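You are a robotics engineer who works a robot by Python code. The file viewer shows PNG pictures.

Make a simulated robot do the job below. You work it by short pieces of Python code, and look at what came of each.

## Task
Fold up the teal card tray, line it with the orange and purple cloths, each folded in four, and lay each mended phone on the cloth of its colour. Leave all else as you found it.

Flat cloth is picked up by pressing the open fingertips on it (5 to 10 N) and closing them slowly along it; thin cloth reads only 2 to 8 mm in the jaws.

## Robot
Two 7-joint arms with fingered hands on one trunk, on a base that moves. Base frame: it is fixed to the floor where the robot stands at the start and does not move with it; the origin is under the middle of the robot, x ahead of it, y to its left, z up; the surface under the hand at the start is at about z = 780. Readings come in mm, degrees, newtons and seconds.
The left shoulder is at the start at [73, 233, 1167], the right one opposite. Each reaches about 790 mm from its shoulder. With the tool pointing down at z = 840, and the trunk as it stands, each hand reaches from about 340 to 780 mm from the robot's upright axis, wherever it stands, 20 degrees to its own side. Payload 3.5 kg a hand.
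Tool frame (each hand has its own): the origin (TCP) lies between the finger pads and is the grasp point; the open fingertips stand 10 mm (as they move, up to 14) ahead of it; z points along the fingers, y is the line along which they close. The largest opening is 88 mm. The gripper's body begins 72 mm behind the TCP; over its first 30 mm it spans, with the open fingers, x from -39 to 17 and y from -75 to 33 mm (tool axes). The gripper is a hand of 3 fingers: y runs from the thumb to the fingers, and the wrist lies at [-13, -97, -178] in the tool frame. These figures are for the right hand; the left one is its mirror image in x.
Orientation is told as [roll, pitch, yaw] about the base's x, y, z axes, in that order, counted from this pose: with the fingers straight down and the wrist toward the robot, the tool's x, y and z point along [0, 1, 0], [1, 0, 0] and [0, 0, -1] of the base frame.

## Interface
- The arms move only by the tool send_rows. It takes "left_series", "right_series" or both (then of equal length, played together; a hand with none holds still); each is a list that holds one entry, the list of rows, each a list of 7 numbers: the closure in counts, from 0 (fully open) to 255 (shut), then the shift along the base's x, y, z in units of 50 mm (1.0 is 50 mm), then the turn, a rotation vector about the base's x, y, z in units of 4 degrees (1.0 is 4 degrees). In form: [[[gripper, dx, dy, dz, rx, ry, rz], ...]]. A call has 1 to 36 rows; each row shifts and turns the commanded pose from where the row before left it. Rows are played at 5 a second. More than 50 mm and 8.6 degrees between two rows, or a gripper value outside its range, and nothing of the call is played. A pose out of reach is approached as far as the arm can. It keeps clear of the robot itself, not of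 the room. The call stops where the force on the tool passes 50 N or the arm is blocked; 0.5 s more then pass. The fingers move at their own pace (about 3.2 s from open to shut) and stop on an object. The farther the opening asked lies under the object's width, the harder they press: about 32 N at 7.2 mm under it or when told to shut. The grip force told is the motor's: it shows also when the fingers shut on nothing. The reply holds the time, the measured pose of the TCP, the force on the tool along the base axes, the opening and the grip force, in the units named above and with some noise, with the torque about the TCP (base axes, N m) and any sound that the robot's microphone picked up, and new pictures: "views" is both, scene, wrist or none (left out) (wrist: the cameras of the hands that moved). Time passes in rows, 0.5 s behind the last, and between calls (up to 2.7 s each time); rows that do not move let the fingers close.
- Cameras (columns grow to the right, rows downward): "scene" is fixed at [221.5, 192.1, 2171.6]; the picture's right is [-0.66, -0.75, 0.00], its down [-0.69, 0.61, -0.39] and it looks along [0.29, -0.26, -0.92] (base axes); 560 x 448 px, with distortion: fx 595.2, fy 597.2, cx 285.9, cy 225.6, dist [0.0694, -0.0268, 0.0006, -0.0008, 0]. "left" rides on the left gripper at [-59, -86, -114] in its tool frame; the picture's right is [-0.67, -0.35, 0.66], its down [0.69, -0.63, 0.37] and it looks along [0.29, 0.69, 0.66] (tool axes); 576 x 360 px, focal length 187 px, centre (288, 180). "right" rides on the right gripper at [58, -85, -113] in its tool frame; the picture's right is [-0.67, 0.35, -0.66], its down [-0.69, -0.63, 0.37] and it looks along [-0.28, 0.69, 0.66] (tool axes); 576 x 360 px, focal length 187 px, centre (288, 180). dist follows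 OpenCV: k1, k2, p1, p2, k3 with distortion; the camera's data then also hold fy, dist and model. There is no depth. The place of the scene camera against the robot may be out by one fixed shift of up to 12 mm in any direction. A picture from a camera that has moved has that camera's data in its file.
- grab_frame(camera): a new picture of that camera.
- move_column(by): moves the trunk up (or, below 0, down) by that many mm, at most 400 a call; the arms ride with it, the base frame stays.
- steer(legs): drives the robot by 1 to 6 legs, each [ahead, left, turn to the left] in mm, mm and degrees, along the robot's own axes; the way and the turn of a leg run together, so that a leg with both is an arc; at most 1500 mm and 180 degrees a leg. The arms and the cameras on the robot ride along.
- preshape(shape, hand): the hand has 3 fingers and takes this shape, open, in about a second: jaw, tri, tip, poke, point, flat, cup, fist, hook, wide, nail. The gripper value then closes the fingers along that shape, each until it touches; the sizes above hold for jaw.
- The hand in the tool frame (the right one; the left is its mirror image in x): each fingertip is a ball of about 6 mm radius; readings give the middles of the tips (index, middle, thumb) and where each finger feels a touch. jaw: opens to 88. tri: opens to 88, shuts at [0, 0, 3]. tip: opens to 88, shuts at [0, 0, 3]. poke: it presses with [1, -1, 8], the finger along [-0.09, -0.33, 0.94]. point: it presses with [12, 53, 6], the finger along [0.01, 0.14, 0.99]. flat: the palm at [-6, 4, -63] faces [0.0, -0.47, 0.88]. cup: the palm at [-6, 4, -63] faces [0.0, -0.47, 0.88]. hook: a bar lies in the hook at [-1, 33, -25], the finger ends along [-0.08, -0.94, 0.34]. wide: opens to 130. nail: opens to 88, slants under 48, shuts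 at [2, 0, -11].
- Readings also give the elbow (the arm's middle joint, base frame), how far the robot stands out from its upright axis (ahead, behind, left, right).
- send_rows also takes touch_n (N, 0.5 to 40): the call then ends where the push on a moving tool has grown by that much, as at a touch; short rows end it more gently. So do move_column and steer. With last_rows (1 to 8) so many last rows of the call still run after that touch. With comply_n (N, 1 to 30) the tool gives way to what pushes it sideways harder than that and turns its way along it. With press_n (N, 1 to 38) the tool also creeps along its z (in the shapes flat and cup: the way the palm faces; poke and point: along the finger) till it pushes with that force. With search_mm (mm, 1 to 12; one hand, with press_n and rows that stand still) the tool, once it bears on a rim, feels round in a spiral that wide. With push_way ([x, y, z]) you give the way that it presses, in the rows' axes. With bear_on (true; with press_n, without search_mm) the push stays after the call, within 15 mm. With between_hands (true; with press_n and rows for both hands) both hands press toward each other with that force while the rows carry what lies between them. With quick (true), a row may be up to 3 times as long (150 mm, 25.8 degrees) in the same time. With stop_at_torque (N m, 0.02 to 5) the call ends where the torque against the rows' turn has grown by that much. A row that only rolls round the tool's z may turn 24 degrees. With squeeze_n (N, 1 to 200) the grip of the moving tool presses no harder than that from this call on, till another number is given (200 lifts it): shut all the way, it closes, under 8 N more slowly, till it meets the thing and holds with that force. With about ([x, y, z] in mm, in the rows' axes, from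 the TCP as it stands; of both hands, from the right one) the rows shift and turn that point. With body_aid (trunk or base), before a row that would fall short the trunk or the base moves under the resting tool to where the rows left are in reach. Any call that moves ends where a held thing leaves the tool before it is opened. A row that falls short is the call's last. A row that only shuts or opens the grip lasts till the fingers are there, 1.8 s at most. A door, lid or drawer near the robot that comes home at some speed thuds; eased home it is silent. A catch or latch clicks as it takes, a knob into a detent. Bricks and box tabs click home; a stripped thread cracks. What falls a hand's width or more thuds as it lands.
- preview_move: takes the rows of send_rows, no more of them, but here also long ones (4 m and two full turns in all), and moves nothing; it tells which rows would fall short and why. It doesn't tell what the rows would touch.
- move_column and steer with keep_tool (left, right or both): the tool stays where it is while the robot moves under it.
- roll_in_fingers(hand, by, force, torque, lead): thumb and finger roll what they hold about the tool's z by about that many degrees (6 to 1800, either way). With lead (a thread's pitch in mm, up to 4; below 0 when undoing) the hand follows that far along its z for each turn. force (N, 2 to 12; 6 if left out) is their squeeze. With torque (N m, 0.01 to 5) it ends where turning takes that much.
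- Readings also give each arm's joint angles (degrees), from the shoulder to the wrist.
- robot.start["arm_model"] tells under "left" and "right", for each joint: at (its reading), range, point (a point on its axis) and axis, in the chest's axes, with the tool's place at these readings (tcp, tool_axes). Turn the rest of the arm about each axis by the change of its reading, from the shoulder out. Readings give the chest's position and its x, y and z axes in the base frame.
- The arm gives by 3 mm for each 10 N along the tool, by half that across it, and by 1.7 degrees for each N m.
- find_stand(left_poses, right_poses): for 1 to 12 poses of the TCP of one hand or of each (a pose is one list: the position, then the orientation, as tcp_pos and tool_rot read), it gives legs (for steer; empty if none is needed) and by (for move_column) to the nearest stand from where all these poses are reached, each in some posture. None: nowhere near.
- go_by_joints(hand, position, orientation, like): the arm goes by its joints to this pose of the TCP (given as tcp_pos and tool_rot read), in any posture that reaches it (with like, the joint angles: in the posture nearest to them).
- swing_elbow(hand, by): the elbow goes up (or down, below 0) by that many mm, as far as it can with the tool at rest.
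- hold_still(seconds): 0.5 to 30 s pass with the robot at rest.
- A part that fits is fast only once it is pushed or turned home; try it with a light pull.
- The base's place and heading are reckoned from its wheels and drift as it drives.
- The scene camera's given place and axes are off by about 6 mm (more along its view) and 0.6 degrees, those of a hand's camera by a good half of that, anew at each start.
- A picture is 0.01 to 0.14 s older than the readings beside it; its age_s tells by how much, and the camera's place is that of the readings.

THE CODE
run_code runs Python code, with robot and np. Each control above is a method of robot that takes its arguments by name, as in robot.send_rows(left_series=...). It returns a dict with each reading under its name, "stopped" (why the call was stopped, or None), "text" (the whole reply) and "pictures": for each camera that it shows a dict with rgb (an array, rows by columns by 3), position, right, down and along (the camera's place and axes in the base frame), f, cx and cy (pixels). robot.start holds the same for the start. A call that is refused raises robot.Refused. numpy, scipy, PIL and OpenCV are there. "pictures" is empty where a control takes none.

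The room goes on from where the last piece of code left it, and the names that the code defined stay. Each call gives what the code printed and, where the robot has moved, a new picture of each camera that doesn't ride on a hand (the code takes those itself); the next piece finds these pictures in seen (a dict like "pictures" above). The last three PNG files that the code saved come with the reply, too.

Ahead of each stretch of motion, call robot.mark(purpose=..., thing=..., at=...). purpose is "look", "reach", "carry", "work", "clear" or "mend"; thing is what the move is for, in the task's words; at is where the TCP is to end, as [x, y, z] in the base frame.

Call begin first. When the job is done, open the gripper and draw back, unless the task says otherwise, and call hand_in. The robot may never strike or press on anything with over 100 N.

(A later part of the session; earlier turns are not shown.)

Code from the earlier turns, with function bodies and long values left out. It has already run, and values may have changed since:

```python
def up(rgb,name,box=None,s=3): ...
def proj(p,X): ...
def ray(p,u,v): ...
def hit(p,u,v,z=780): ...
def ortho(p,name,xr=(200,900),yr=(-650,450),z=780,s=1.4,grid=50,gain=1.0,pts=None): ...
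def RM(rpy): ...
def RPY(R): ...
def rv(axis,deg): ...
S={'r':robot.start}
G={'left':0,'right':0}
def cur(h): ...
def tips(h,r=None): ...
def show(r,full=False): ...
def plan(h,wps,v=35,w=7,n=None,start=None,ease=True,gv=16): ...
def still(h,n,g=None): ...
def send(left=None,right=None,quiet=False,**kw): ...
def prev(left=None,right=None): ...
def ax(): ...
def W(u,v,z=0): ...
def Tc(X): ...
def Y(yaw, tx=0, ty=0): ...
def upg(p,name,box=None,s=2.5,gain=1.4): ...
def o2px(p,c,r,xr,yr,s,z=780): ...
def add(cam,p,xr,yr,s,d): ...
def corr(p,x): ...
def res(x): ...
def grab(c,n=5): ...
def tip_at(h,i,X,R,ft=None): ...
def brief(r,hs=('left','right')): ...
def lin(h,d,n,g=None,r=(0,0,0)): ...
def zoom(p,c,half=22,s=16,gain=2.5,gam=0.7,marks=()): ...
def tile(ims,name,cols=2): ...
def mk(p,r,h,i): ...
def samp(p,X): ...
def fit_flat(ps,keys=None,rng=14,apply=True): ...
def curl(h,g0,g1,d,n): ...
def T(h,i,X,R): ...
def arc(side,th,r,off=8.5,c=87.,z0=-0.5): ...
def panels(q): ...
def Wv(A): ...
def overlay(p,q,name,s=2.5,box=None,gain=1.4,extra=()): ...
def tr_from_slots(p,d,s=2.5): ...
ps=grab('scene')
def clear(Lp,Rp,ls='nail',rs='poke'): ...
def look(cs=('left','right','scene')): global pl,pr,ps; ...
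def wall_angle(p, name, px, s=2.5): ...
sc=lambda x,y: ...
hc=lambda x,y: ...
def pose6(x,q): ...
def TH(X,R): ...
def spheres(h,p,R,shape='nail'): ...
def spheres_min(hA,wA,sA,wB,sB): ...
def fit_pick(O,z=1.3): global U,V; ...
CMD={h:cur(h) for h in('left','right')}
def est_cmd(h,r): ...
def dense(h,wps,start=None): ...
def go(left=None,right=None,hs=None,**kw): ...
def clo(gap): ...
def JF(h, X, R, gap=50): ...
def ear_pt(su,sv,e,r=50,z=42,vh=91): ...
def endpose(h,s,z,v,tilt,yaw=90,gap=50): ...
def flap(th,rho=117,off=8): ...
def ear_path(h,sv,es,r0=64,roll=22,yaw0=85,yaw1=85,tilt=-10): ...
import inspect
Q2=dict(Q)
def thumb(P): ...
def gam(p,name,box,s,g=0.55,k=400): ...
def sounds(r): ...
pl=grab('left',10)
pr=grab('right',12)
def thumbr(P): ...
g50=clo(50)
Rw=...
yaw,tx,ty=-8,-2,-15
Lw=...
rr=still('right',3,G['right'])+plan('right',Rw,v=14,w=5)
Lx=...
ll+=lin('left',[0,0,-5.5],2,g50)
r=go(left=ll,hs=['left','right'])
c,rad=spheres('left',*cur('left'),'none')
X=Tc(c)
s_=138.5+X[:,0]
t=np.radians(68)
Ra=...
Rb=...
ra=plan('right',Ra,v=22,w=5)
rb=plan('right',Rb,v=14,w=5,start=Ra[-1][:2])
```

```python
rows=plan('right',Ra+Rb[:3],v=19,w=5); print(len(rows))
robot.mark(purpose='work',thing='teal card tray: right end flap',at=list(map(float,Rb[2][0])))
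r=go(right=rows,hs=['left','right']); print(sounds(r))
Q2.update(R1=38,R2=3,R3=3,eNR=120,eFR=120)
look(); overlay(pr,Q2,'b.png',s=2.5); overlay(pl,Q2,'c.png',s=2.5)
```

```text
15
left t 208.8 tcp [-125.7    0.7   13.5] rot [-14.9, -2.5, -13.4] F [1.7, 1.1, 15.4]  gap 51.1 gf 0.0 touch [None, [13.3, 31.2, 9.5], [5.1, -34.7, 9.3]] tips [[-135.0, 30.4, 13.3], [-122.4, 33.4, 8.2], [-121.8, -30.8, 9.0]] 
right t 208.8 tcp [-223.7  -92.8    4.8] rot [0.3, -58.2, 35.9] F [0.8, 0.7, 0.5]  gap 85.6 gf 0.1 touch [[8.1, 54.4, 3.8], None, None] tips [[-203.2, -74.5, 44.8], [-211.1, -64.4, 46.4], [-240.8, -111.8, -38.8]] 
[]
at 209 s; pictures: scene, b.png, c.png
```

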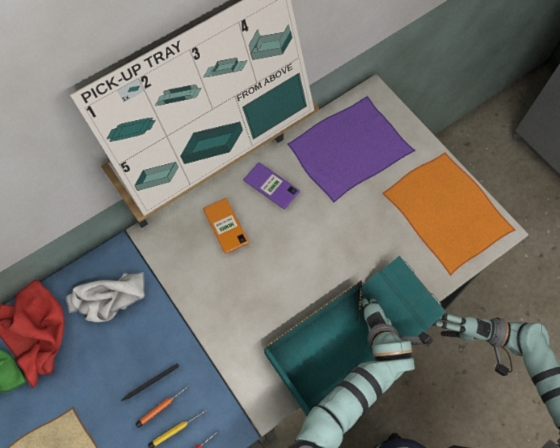

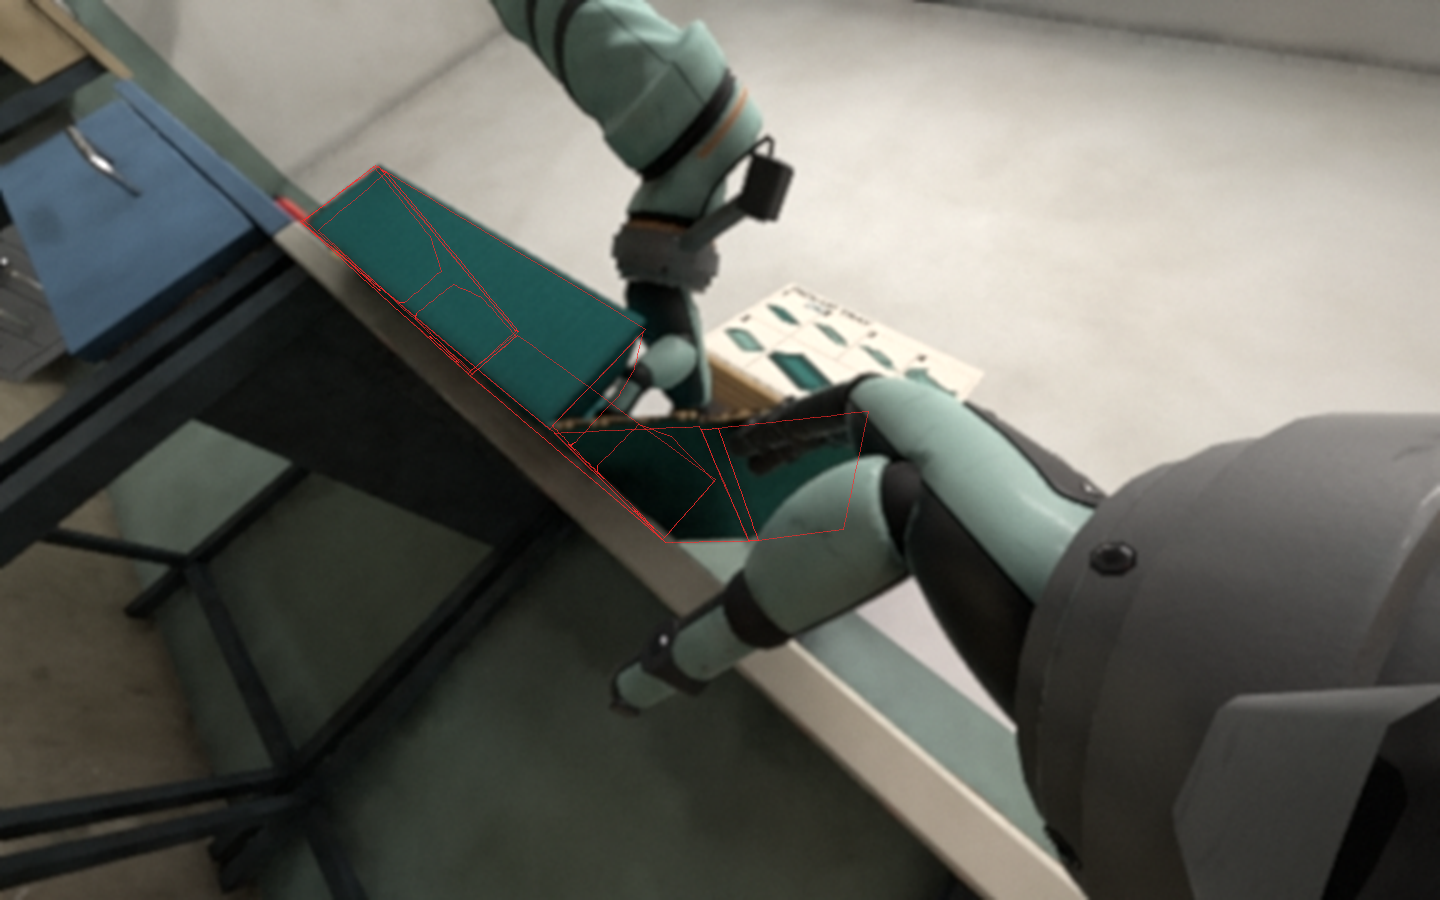

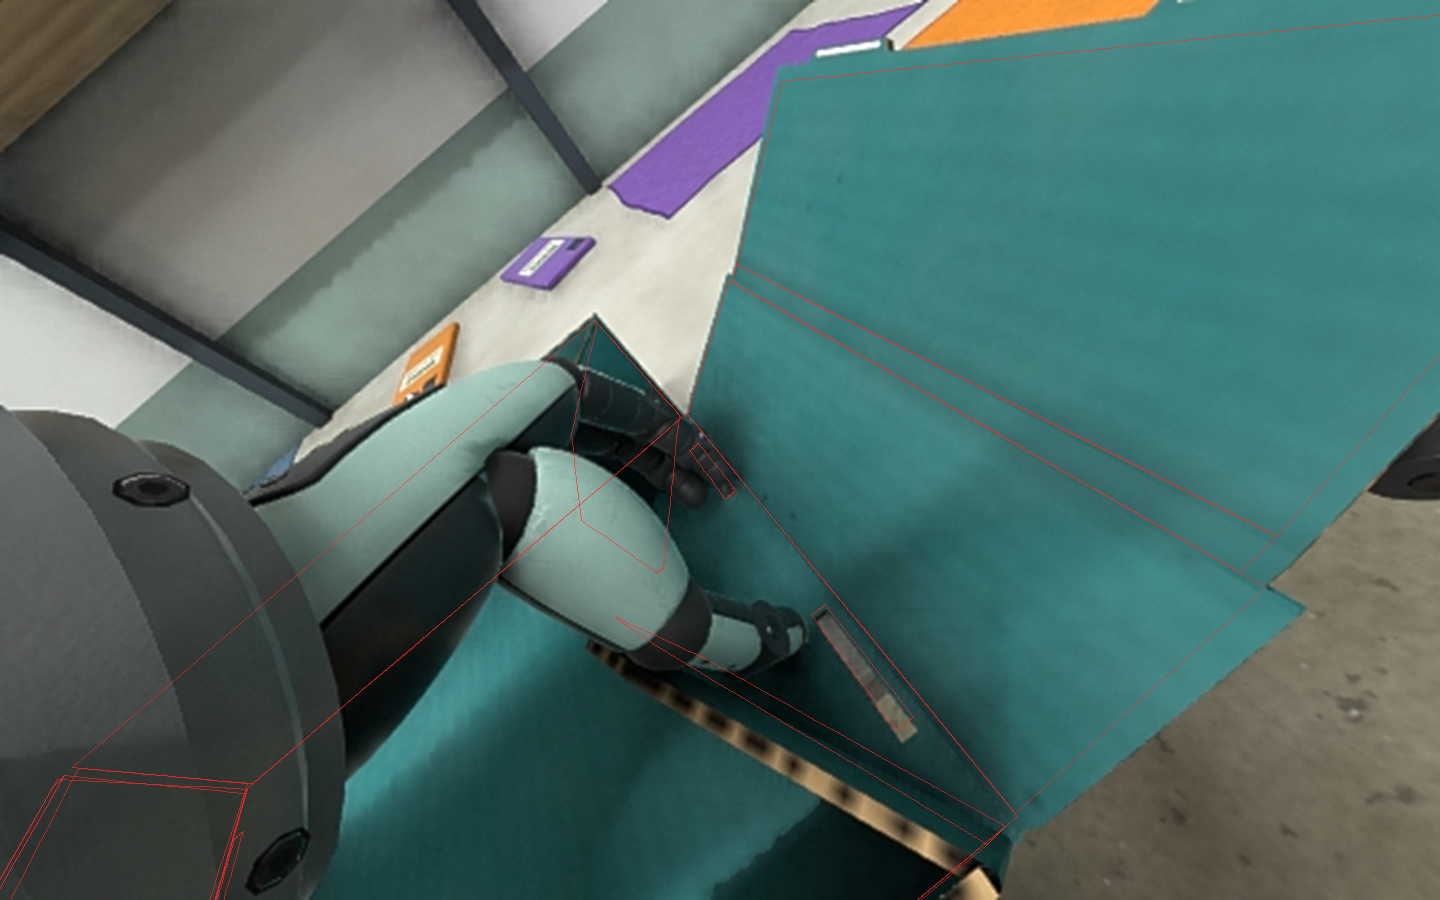

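```python
rows=plan('right',Rb[3:],v=12,w=5)
Rc=[endpose('right',*flap(50,80),-66,-58,48,86),endpose('right',*flap(33,108),-60,-58,54,80)]
rows+=plan('right',Rc,v=20,w=5,start=Rb[-1][:2]); print(len(rows),[thumbr(w) for w in Rc])
robot.mark(purpose='work',thing='teal card tray: right end flap',at=list(map(float,Rc[-1][0])))
r=go(right=rows,hs=['left','right']); print(sounds(r))
Q2.update(R1=35,R2=3,R3=3,eNR=120,eFR=120)
look(); overlay(pr,Q2,'b.png',s=2.5); overlay(pl,Q2,'c.png',s=2.5)
```

```text
12 [array([-235., -103.,  -26.]), array([-273.,  -91.,  -25.])]
left t 212.3 tcp [-125.5    0.2   13.3] rot [-14.9, -2.3, -13.5] F [2.5, 2.7, 13.0]  gap 50.1 gf 0.1 touch [None, [13.3, 29.9, 10.9], [5.1, -34.9, 9.4]] tips [[-134.8, 30.0, 13.0], [-121.6, 32.1, 9.2], [-121.8, -30.5, 9.6]] 
right t 212.3 tcp [-255.2  -78.6   14.1] rot [-0.4, -58.3, 48.4] F [1.0, 1.8, 2.8]  gap 78.9 gf 0.0 touch None tips [[-230.8, -66.4, 50.9], [-240.0, -55.3, 51.6], [-273.6, -91.4, -28.2]] 
[]
at 212 s; pictures: scene, b.png, c.png
```

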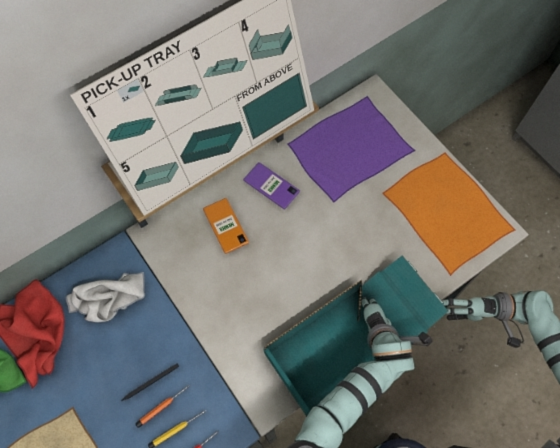

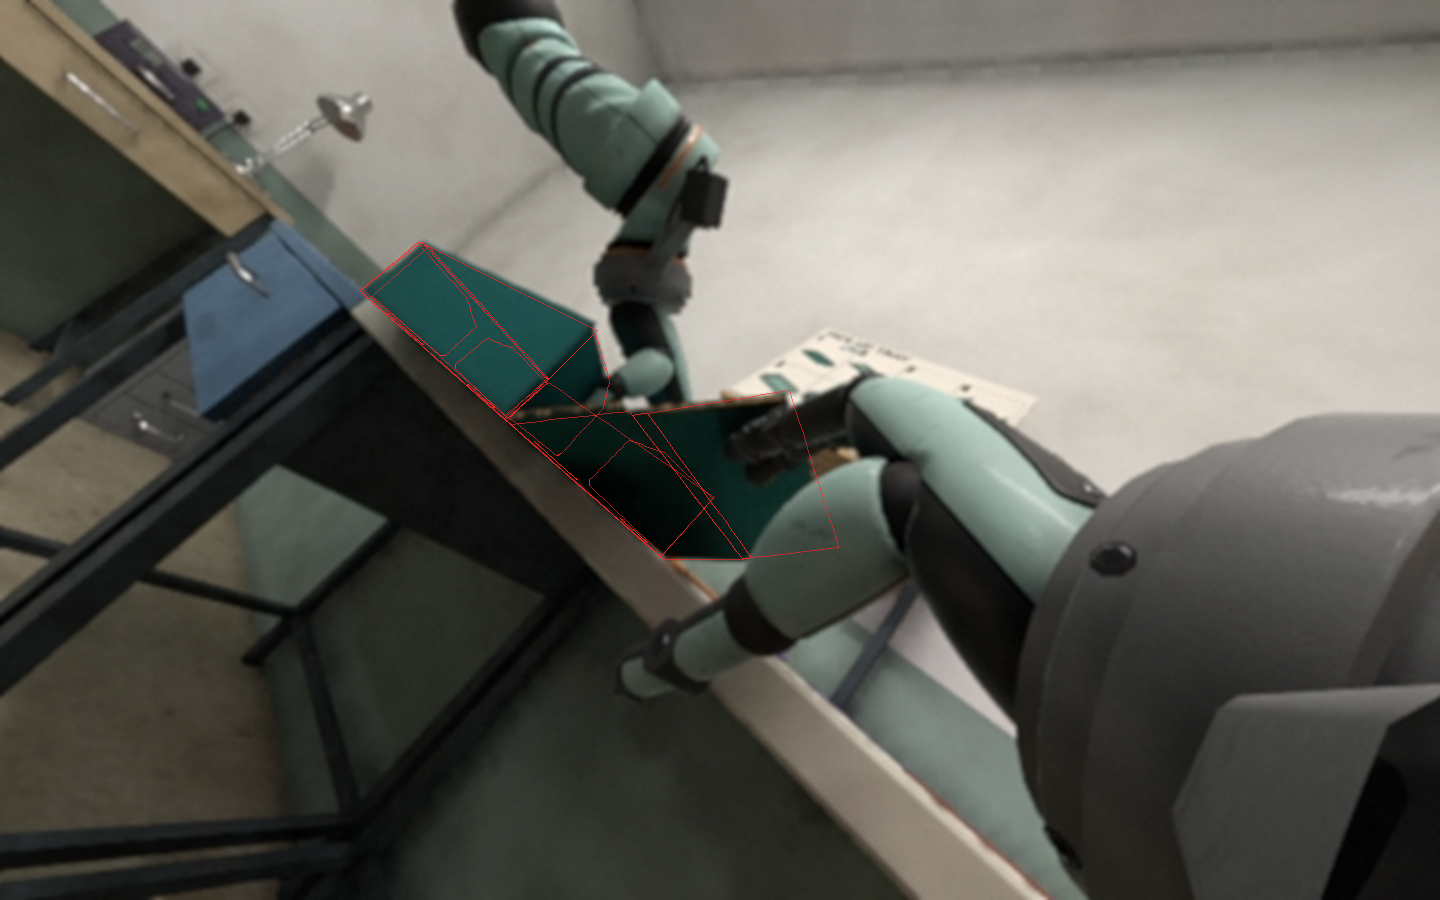

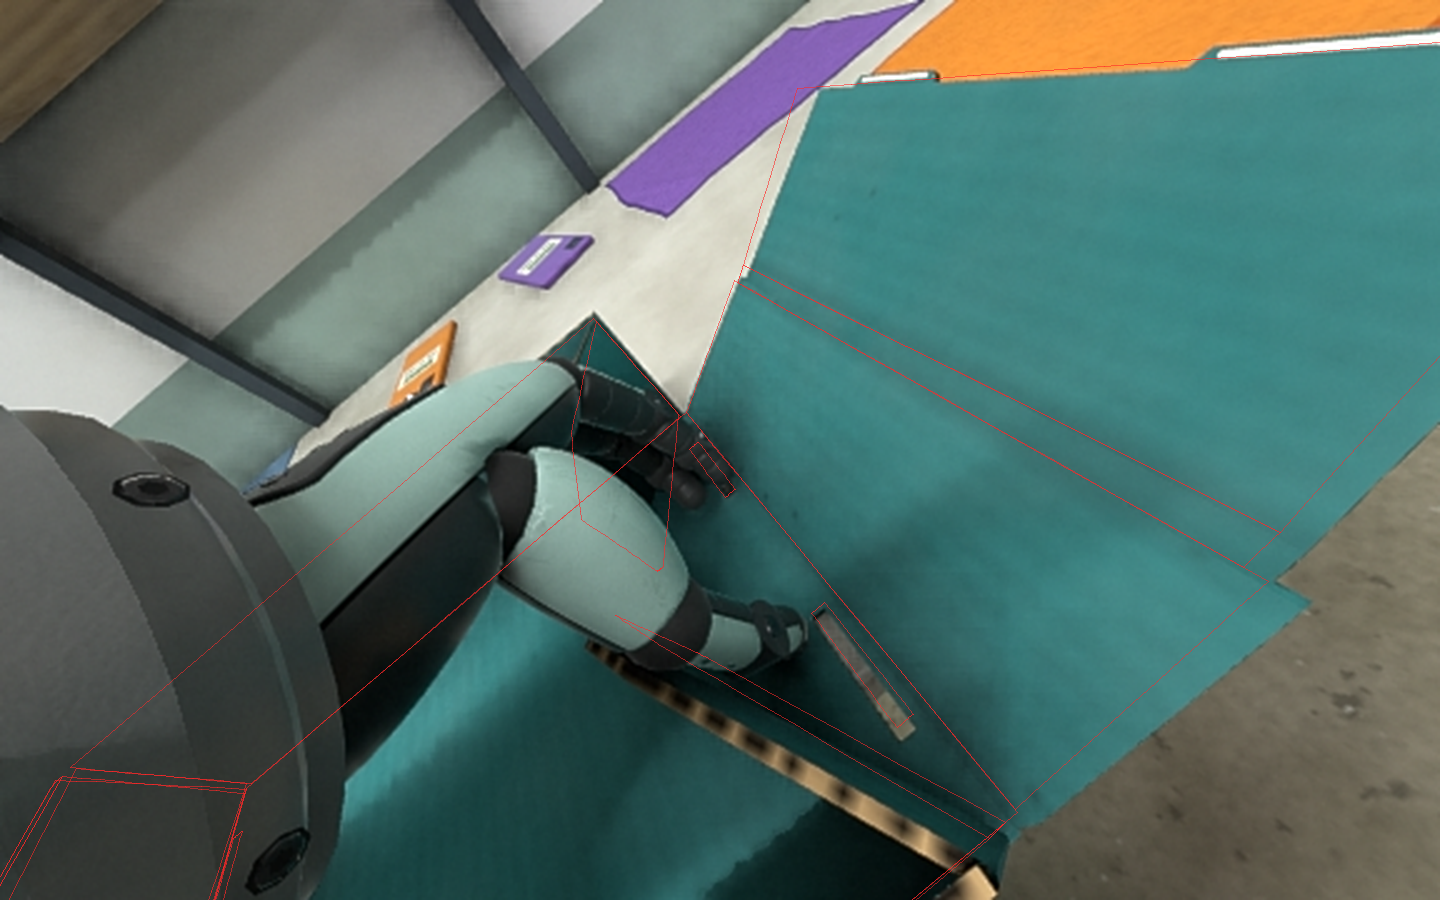

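```python
R0=CMD['left'][1]
L1=[(W(-128,0,16),R0,g50),(W(-141,0,27),R0,g50),(W(-160,0,42),R0,g50),(W(-164,0,70),R0,g50),(W(-155,0,98),Y(-14,-2,-13),clo(42)),(W(-70,5,112),Y(-48,0,-6),clo(20)),(W(15,10,75),Y(-82,0),255),(W(25,10,13),Y(-88,0),255)]
print([clear(w,cur('right'),'open','open') for w in L1])
ll=plan('left',L1[:3],v=10,ease=False)+plan('left',L1[3:],v=34,w=7,gv=16,start=L1[2][:2])
n0=len(plan('left',L1[:3],v=10,ease=False))
print(len(ll)); prev(left=ll)
robot.mark(purpose='reach',thing='teal card tray: hold its floor',at=list(map(float,L1[-1][0])))
r=go(left=ll,squeeze_n=15); print(sounds(r))
r=go(left=still('left',6,255),press_n=18,bear_on=True,hs=['left','right'])
Q2.update(R1=34,R2=0,R3=0,eNR=86,eFR=86)
look(); overlay(ps,Q2,'a.png',s=4.5,box=(190,210,490,448),gain=1.0); overlay(pr,Q2,'b.png',s=2.5); overlay(pl,Q2,'c.png',s=2.5)
```

```text
[(np.float64(101.5), (5, 10)), (np.float64(93.4), (13, 9)), (np.float64(71.8), (12, 9)), (np.float64(66.8), (12, 9)), (np.float64(97.0), (12, 9)), (np.float64(138.4), (9, 9)), (np.float64(192.6), (9, 9)), (np.float64(198.2), (10, 9))]
23
every row is in reach
left fingertips at the last pose, as now bent (base frame): [[338.0, -83.0, 794.0], [350.0, -88.0, 791.0], [360.0, -26.0, 790.0]]
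left t 217.4 tcp [25.5 10.7 13.4] rot [-15.3, -3.0, -106.8] F [1.9, 1.0, 1.6]  gap 0.0 gf 2.9 touch [None, [10.6, -1.0, 6.9], None] tips [[24.8, 3.6, 12.9], [20.9, 15.7, 6.4], [30.5, 11.1, 9.7]] 
[]
left t 219.1 tcp [24.9  9.2 11.8] rot [-14.7, -2.9, -107.2] F [2.2, 1.0, 16.8] [2.92, 1.05, 14.67] gap 0.0 gf 14.9 touch [None, [11.2, -2.6, 6.1], [3.6, -3.8, 6.0]] tips [[28.1, 2.6, 12.6], [20.6, 15.7, 6.4], [28.4, 9.6, 8.0]] 18
right t 219.1 tcp [-255.3  -78.6   13.9] rot [-0.4, -58.3, 48.4] F [1.3, 1.8, 2.6] [1.22, 1.8, 2.62] gap 78.8 gf 0.1 touch None tips [[-239.0, -57.6, 51.2], [-251.5, -50.3, 50.9], [-265.4, -98.3, -28.6]]
at 219 s; pictures: scene, a.png, b.png, c.png
```

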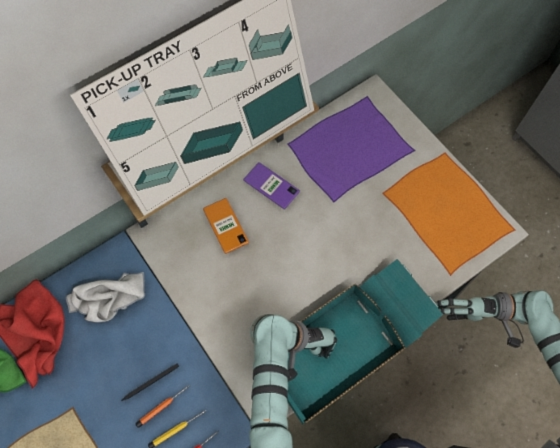

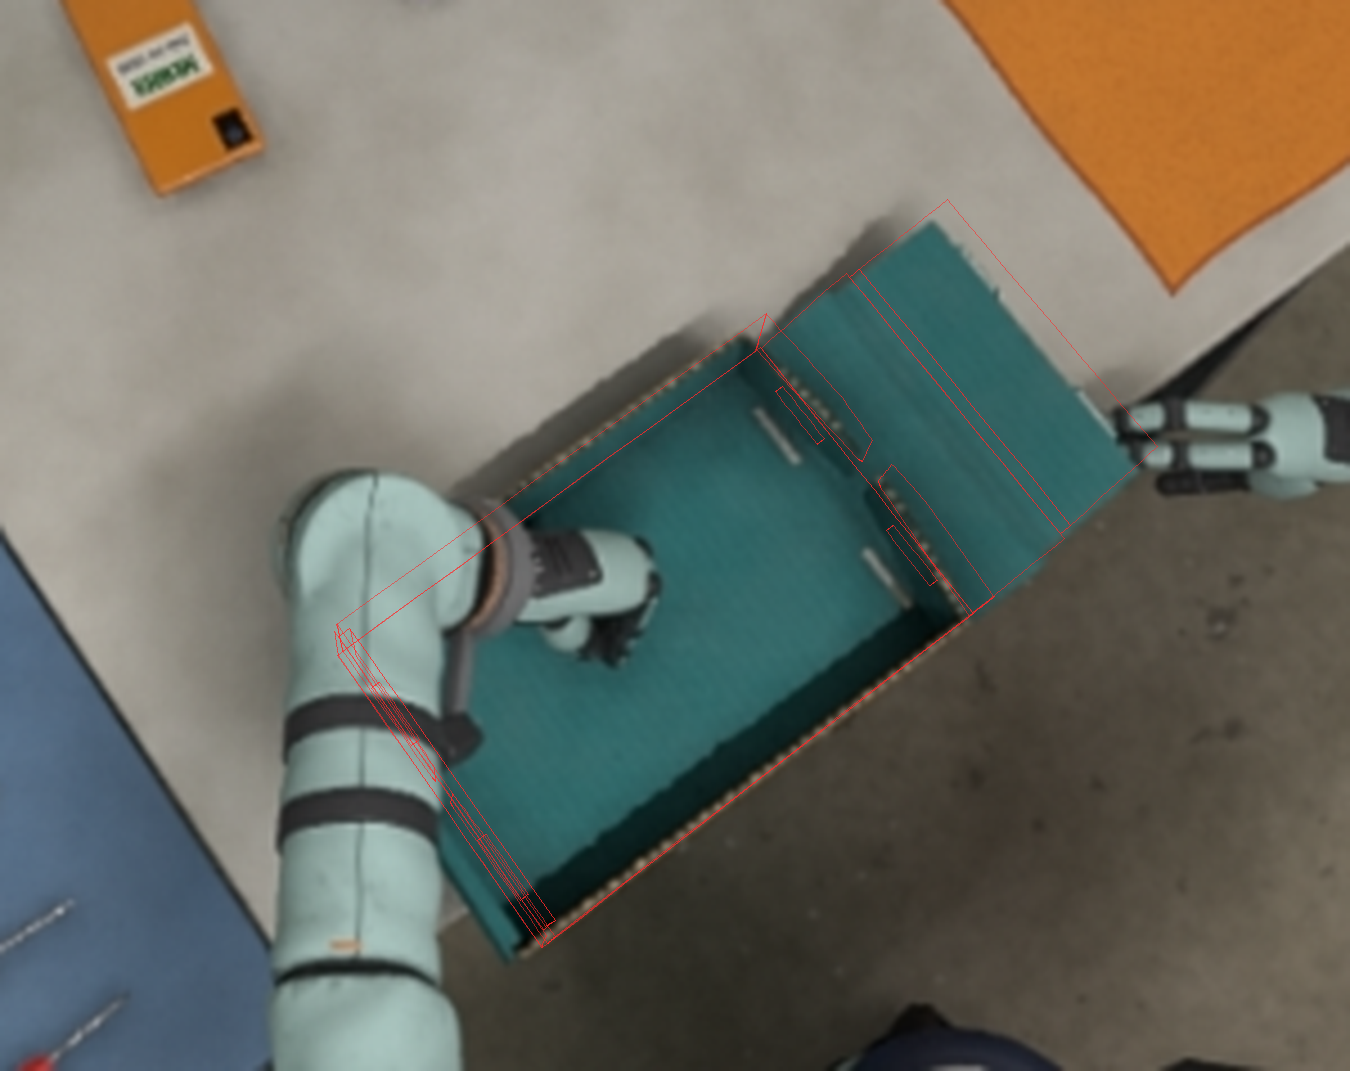

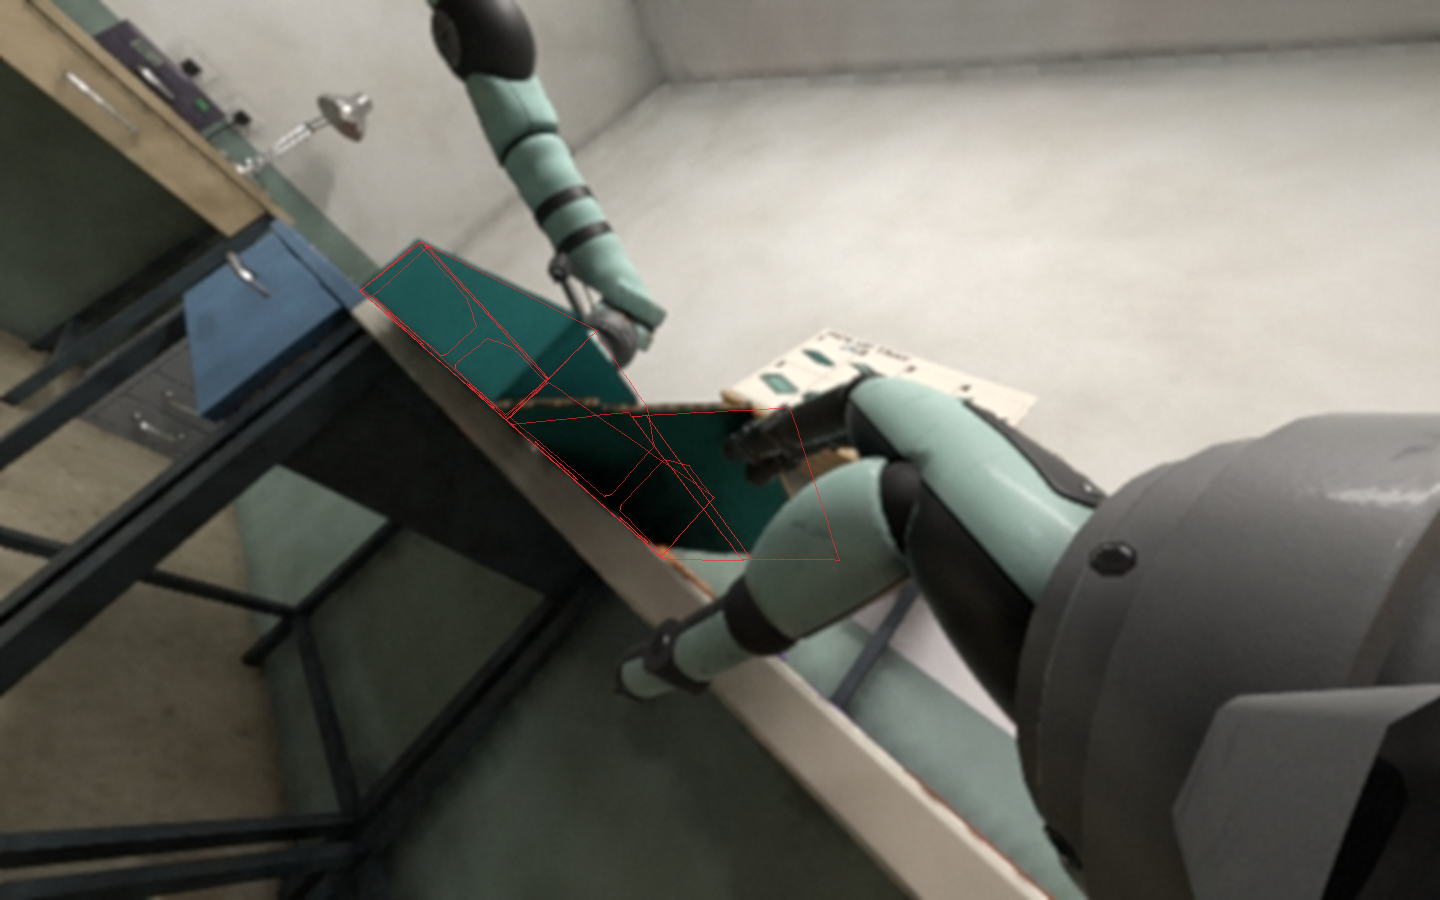

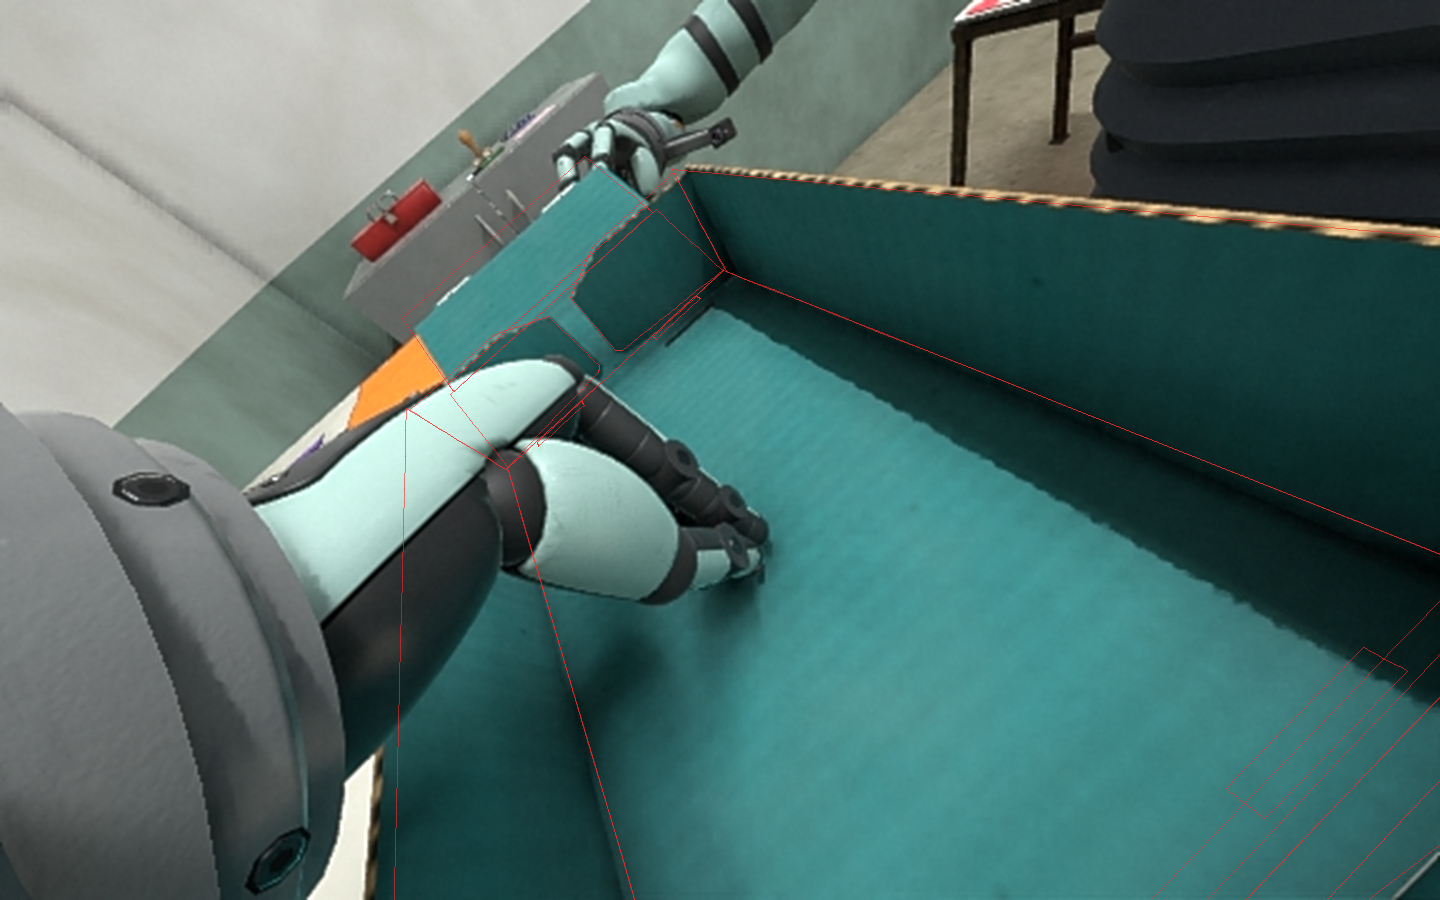

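```python
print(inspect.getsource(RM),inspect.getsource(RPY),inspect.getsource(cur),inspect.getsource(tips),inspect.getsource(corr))
R0=np.array([[0,1,0],[1,0,0],[0,0,-1.]])
CMD['left']=est_cmd('left',S['r']); print(RPY(CMD['left'][1]),RPY(CMD['right'][1]),Tc(CMD['right'][0]),Tc(tips('right')))
look()
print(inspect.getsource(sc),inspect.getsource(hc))
fit_pick([(ps,(-131.8,45.7),sc(777,436),1),(ps,(-131.8,-45.7),sc(887,577),1),(ps,(138.5,-86.5,63),sc(508,962),.6),(pl,(-135.3,-87,61),hc(690,168),.5)])
overlay(ps,Q2,'a.png',s=4.5,box=(190,210,490,448),gain=1.0); overlay(pr,Q2,'b.png',s=2.5); overlay(pl,Q2,'c.png',s=2.5)
```

```text
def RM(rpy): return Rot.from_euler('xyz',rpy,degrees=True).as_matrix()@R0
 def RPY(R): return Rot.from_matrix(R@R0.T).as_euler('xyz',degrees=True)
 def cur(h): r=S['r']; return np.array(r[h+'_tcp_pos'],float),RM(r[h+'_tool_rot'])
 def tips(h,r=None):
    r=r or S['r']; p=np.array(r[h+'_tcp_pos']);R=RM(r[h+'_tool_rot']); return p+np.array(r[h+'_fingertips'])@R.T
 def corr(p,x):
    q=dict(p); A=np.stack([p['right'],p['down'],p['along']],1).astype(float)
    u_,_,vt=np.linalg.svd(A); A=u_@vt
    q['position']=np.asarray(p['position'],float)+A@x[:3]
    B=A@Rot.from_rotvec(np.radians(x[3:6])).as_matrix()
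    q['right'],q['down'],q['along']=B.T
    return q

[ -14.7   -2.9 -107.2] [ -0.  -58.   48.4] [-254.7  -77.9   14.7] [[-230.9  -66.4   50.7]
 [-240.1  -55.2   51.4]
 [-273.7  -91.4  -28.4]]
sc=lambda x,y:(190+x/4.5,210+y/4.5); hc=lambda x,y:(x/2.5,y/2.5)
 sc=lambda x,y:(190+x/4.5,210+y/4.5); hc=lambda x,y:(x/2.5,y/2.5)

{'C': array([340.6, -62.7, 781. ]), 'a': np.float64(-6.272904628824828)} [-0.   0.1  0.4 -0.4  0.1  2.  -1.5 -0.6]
at 219 s; pictures: a.png, b.png, c.png
```

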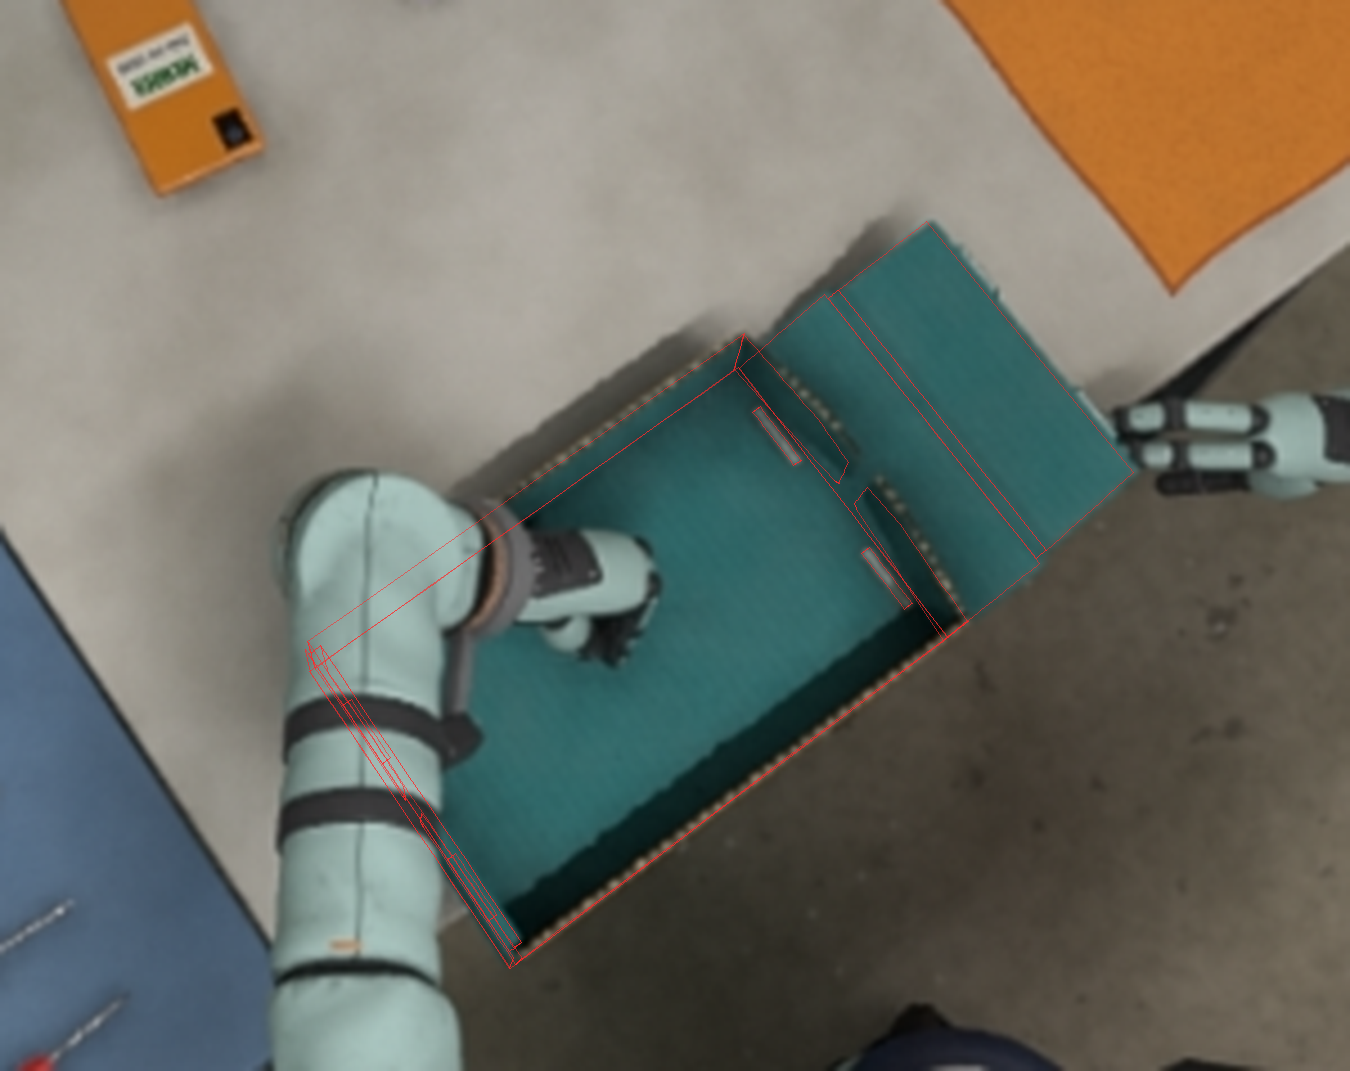

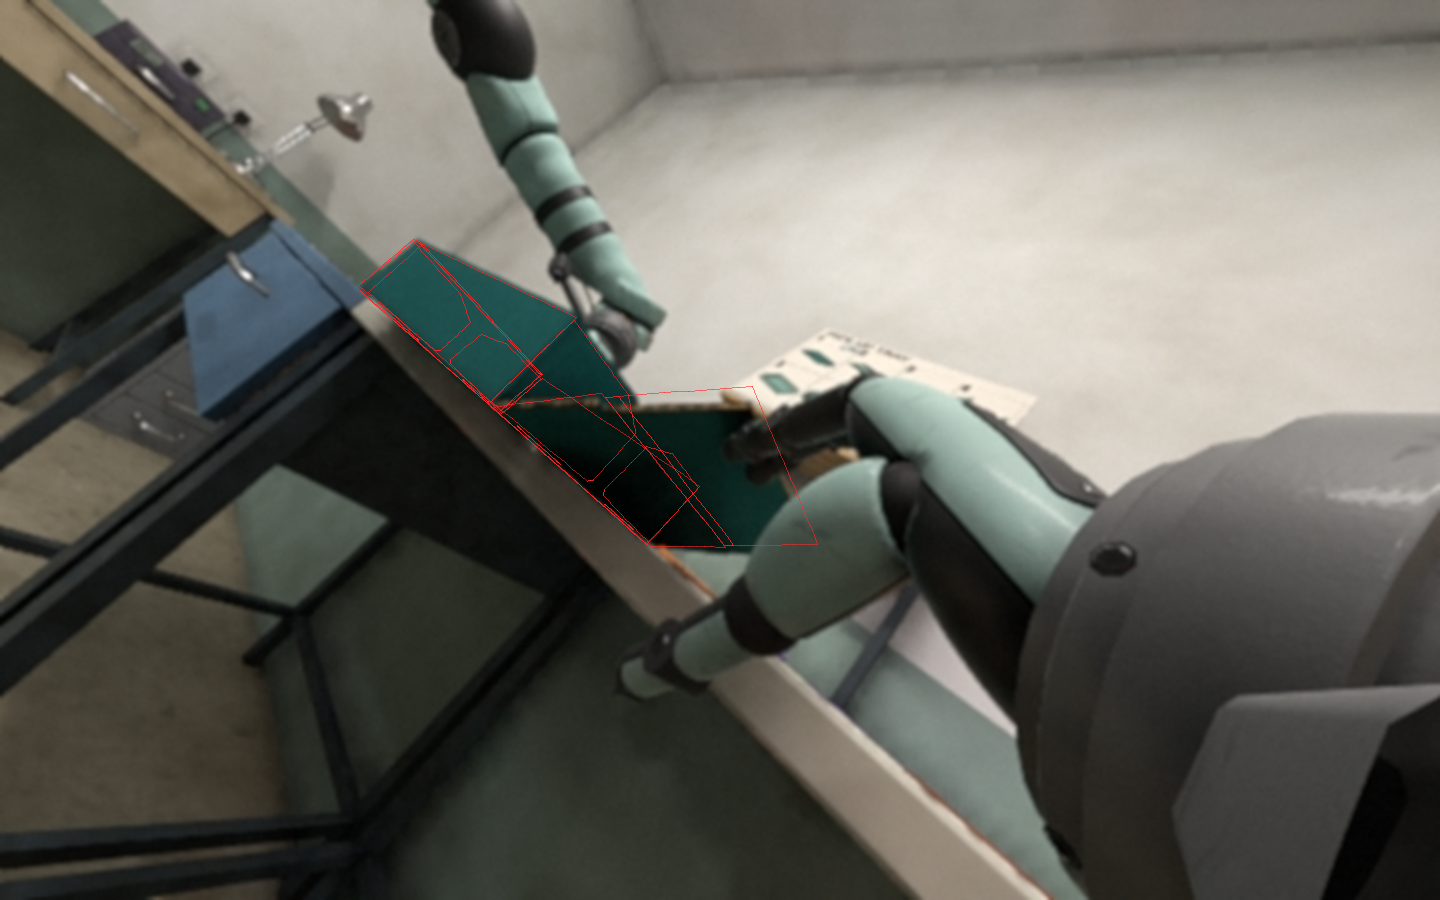

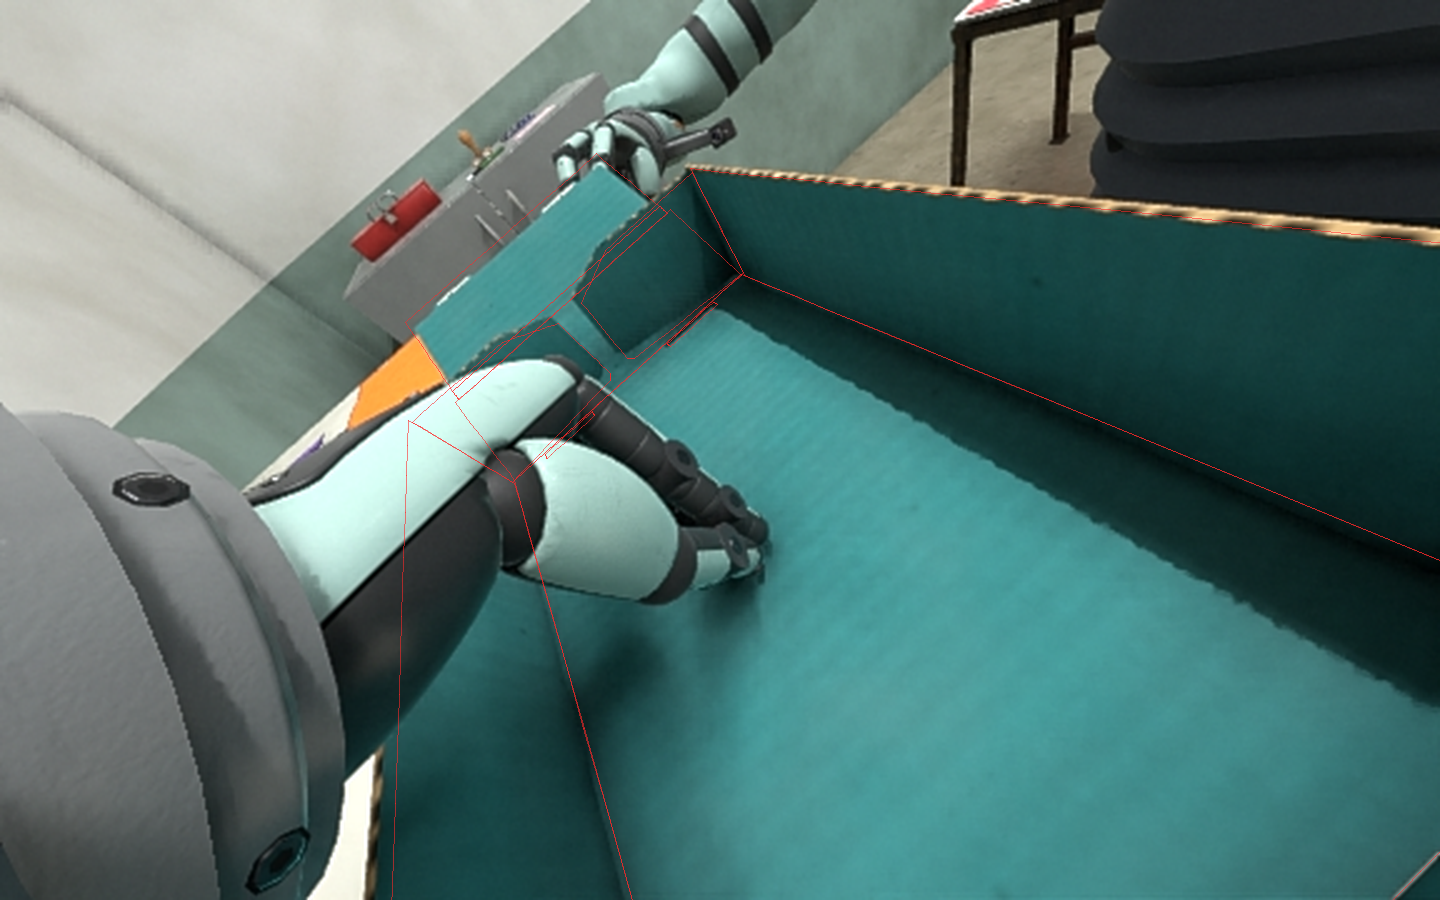

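```python
Rd=[endpose('right',-96,58,-58,-58,55,78),endpose('right',-58,82,-50,-54,66,62)]
Re=[endpose('right',-22,93,-34,-52,78,54),endpose('right',5,101,-20,-50,86,54),endpose('right',27,95,-10,-47,89,54),endpose('right',38,80,-7,-38,90,50),endpose('right',42,68,-5,-25,90,46)]
for w in Rd+Re: print(thumb(w),clear(cur('left'),w,'shut','open'))
rd=plan('right',Rd,v=11,w=4,gv=14); re=plan('right',Re,v=11,w=4,start=Rd[-1][:2]); print(len(rd),len(re)); prev(right=rd+re)
robot.mark(purpose='work',thing='teal card tray: right end flap',at=list(map(float,Rd[-1][0])))
r=go(right=rd,hs=['left','right']); print(sounds(r))
Q2.update(R1=50,R2=10,R3=10,eNR=88,eFR=88)
look(); overlay(pr,Q2,'b.png',s=2.5); overlay(pl,Q2,'c.png',s=5,box=(130,20,350,220))
```

```text
[-135.3  -88.   -17.3] (np.float64(193.8), (11, 9))
[-98.4 -70.2  23.3] (np.float64(153.9), (11, 9))
[-62.9 -44.7  42.2] (np.float64(117.1), (11, 9))
[-38.7 -25.1  51.7] (np.float64(90.5), (8, 9))
[-19.4 -12.8  48.1] (np.float64(65.3), (8, 9))
[-12.1  -9.   43.4] (np.float64(46.5), (8, 9))
[-11.4  -7.   45.3] (np.float64(34.0), (11, 9))
9 18
every row is in reach
right fingertips at the last pose, as now bent (base frame): [[320.0, -143.0, 857.0], [334.0, -144.0, 857.0], [315.0, -227.0, 818.0]]
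left t 222.1 tcp [ 7.6  9.7 11.8] rot [-14.7, -2.8, -107.2] F [0.0, 2.6, 18.8]  gap 0.0 gf 15.1 touch [None, [10.3, -3.3, 6.5], [3.3, -4.8, 7.5]] tips [[8.0, 3.7, 10.8], [5.3, 18.2, 8.3], [11.3, 10.1, 8.3]] 18
right t 222.1 tcp [-219.1  -62.6   54.2] rot [0.1, -54.0, 59.7] F [1.1, 0.1, -0.5]  gap 63.0 gf 0.0 touch [[9.0, 41.7, 6.1], None, None] tips [[-194.0, -57.4, 81.6], [-199.7, -43.6, 83.7], [-236.8, -71.3, 21.1]] 
[]
at 222 s; pictures: scene, b.png, c.png
```

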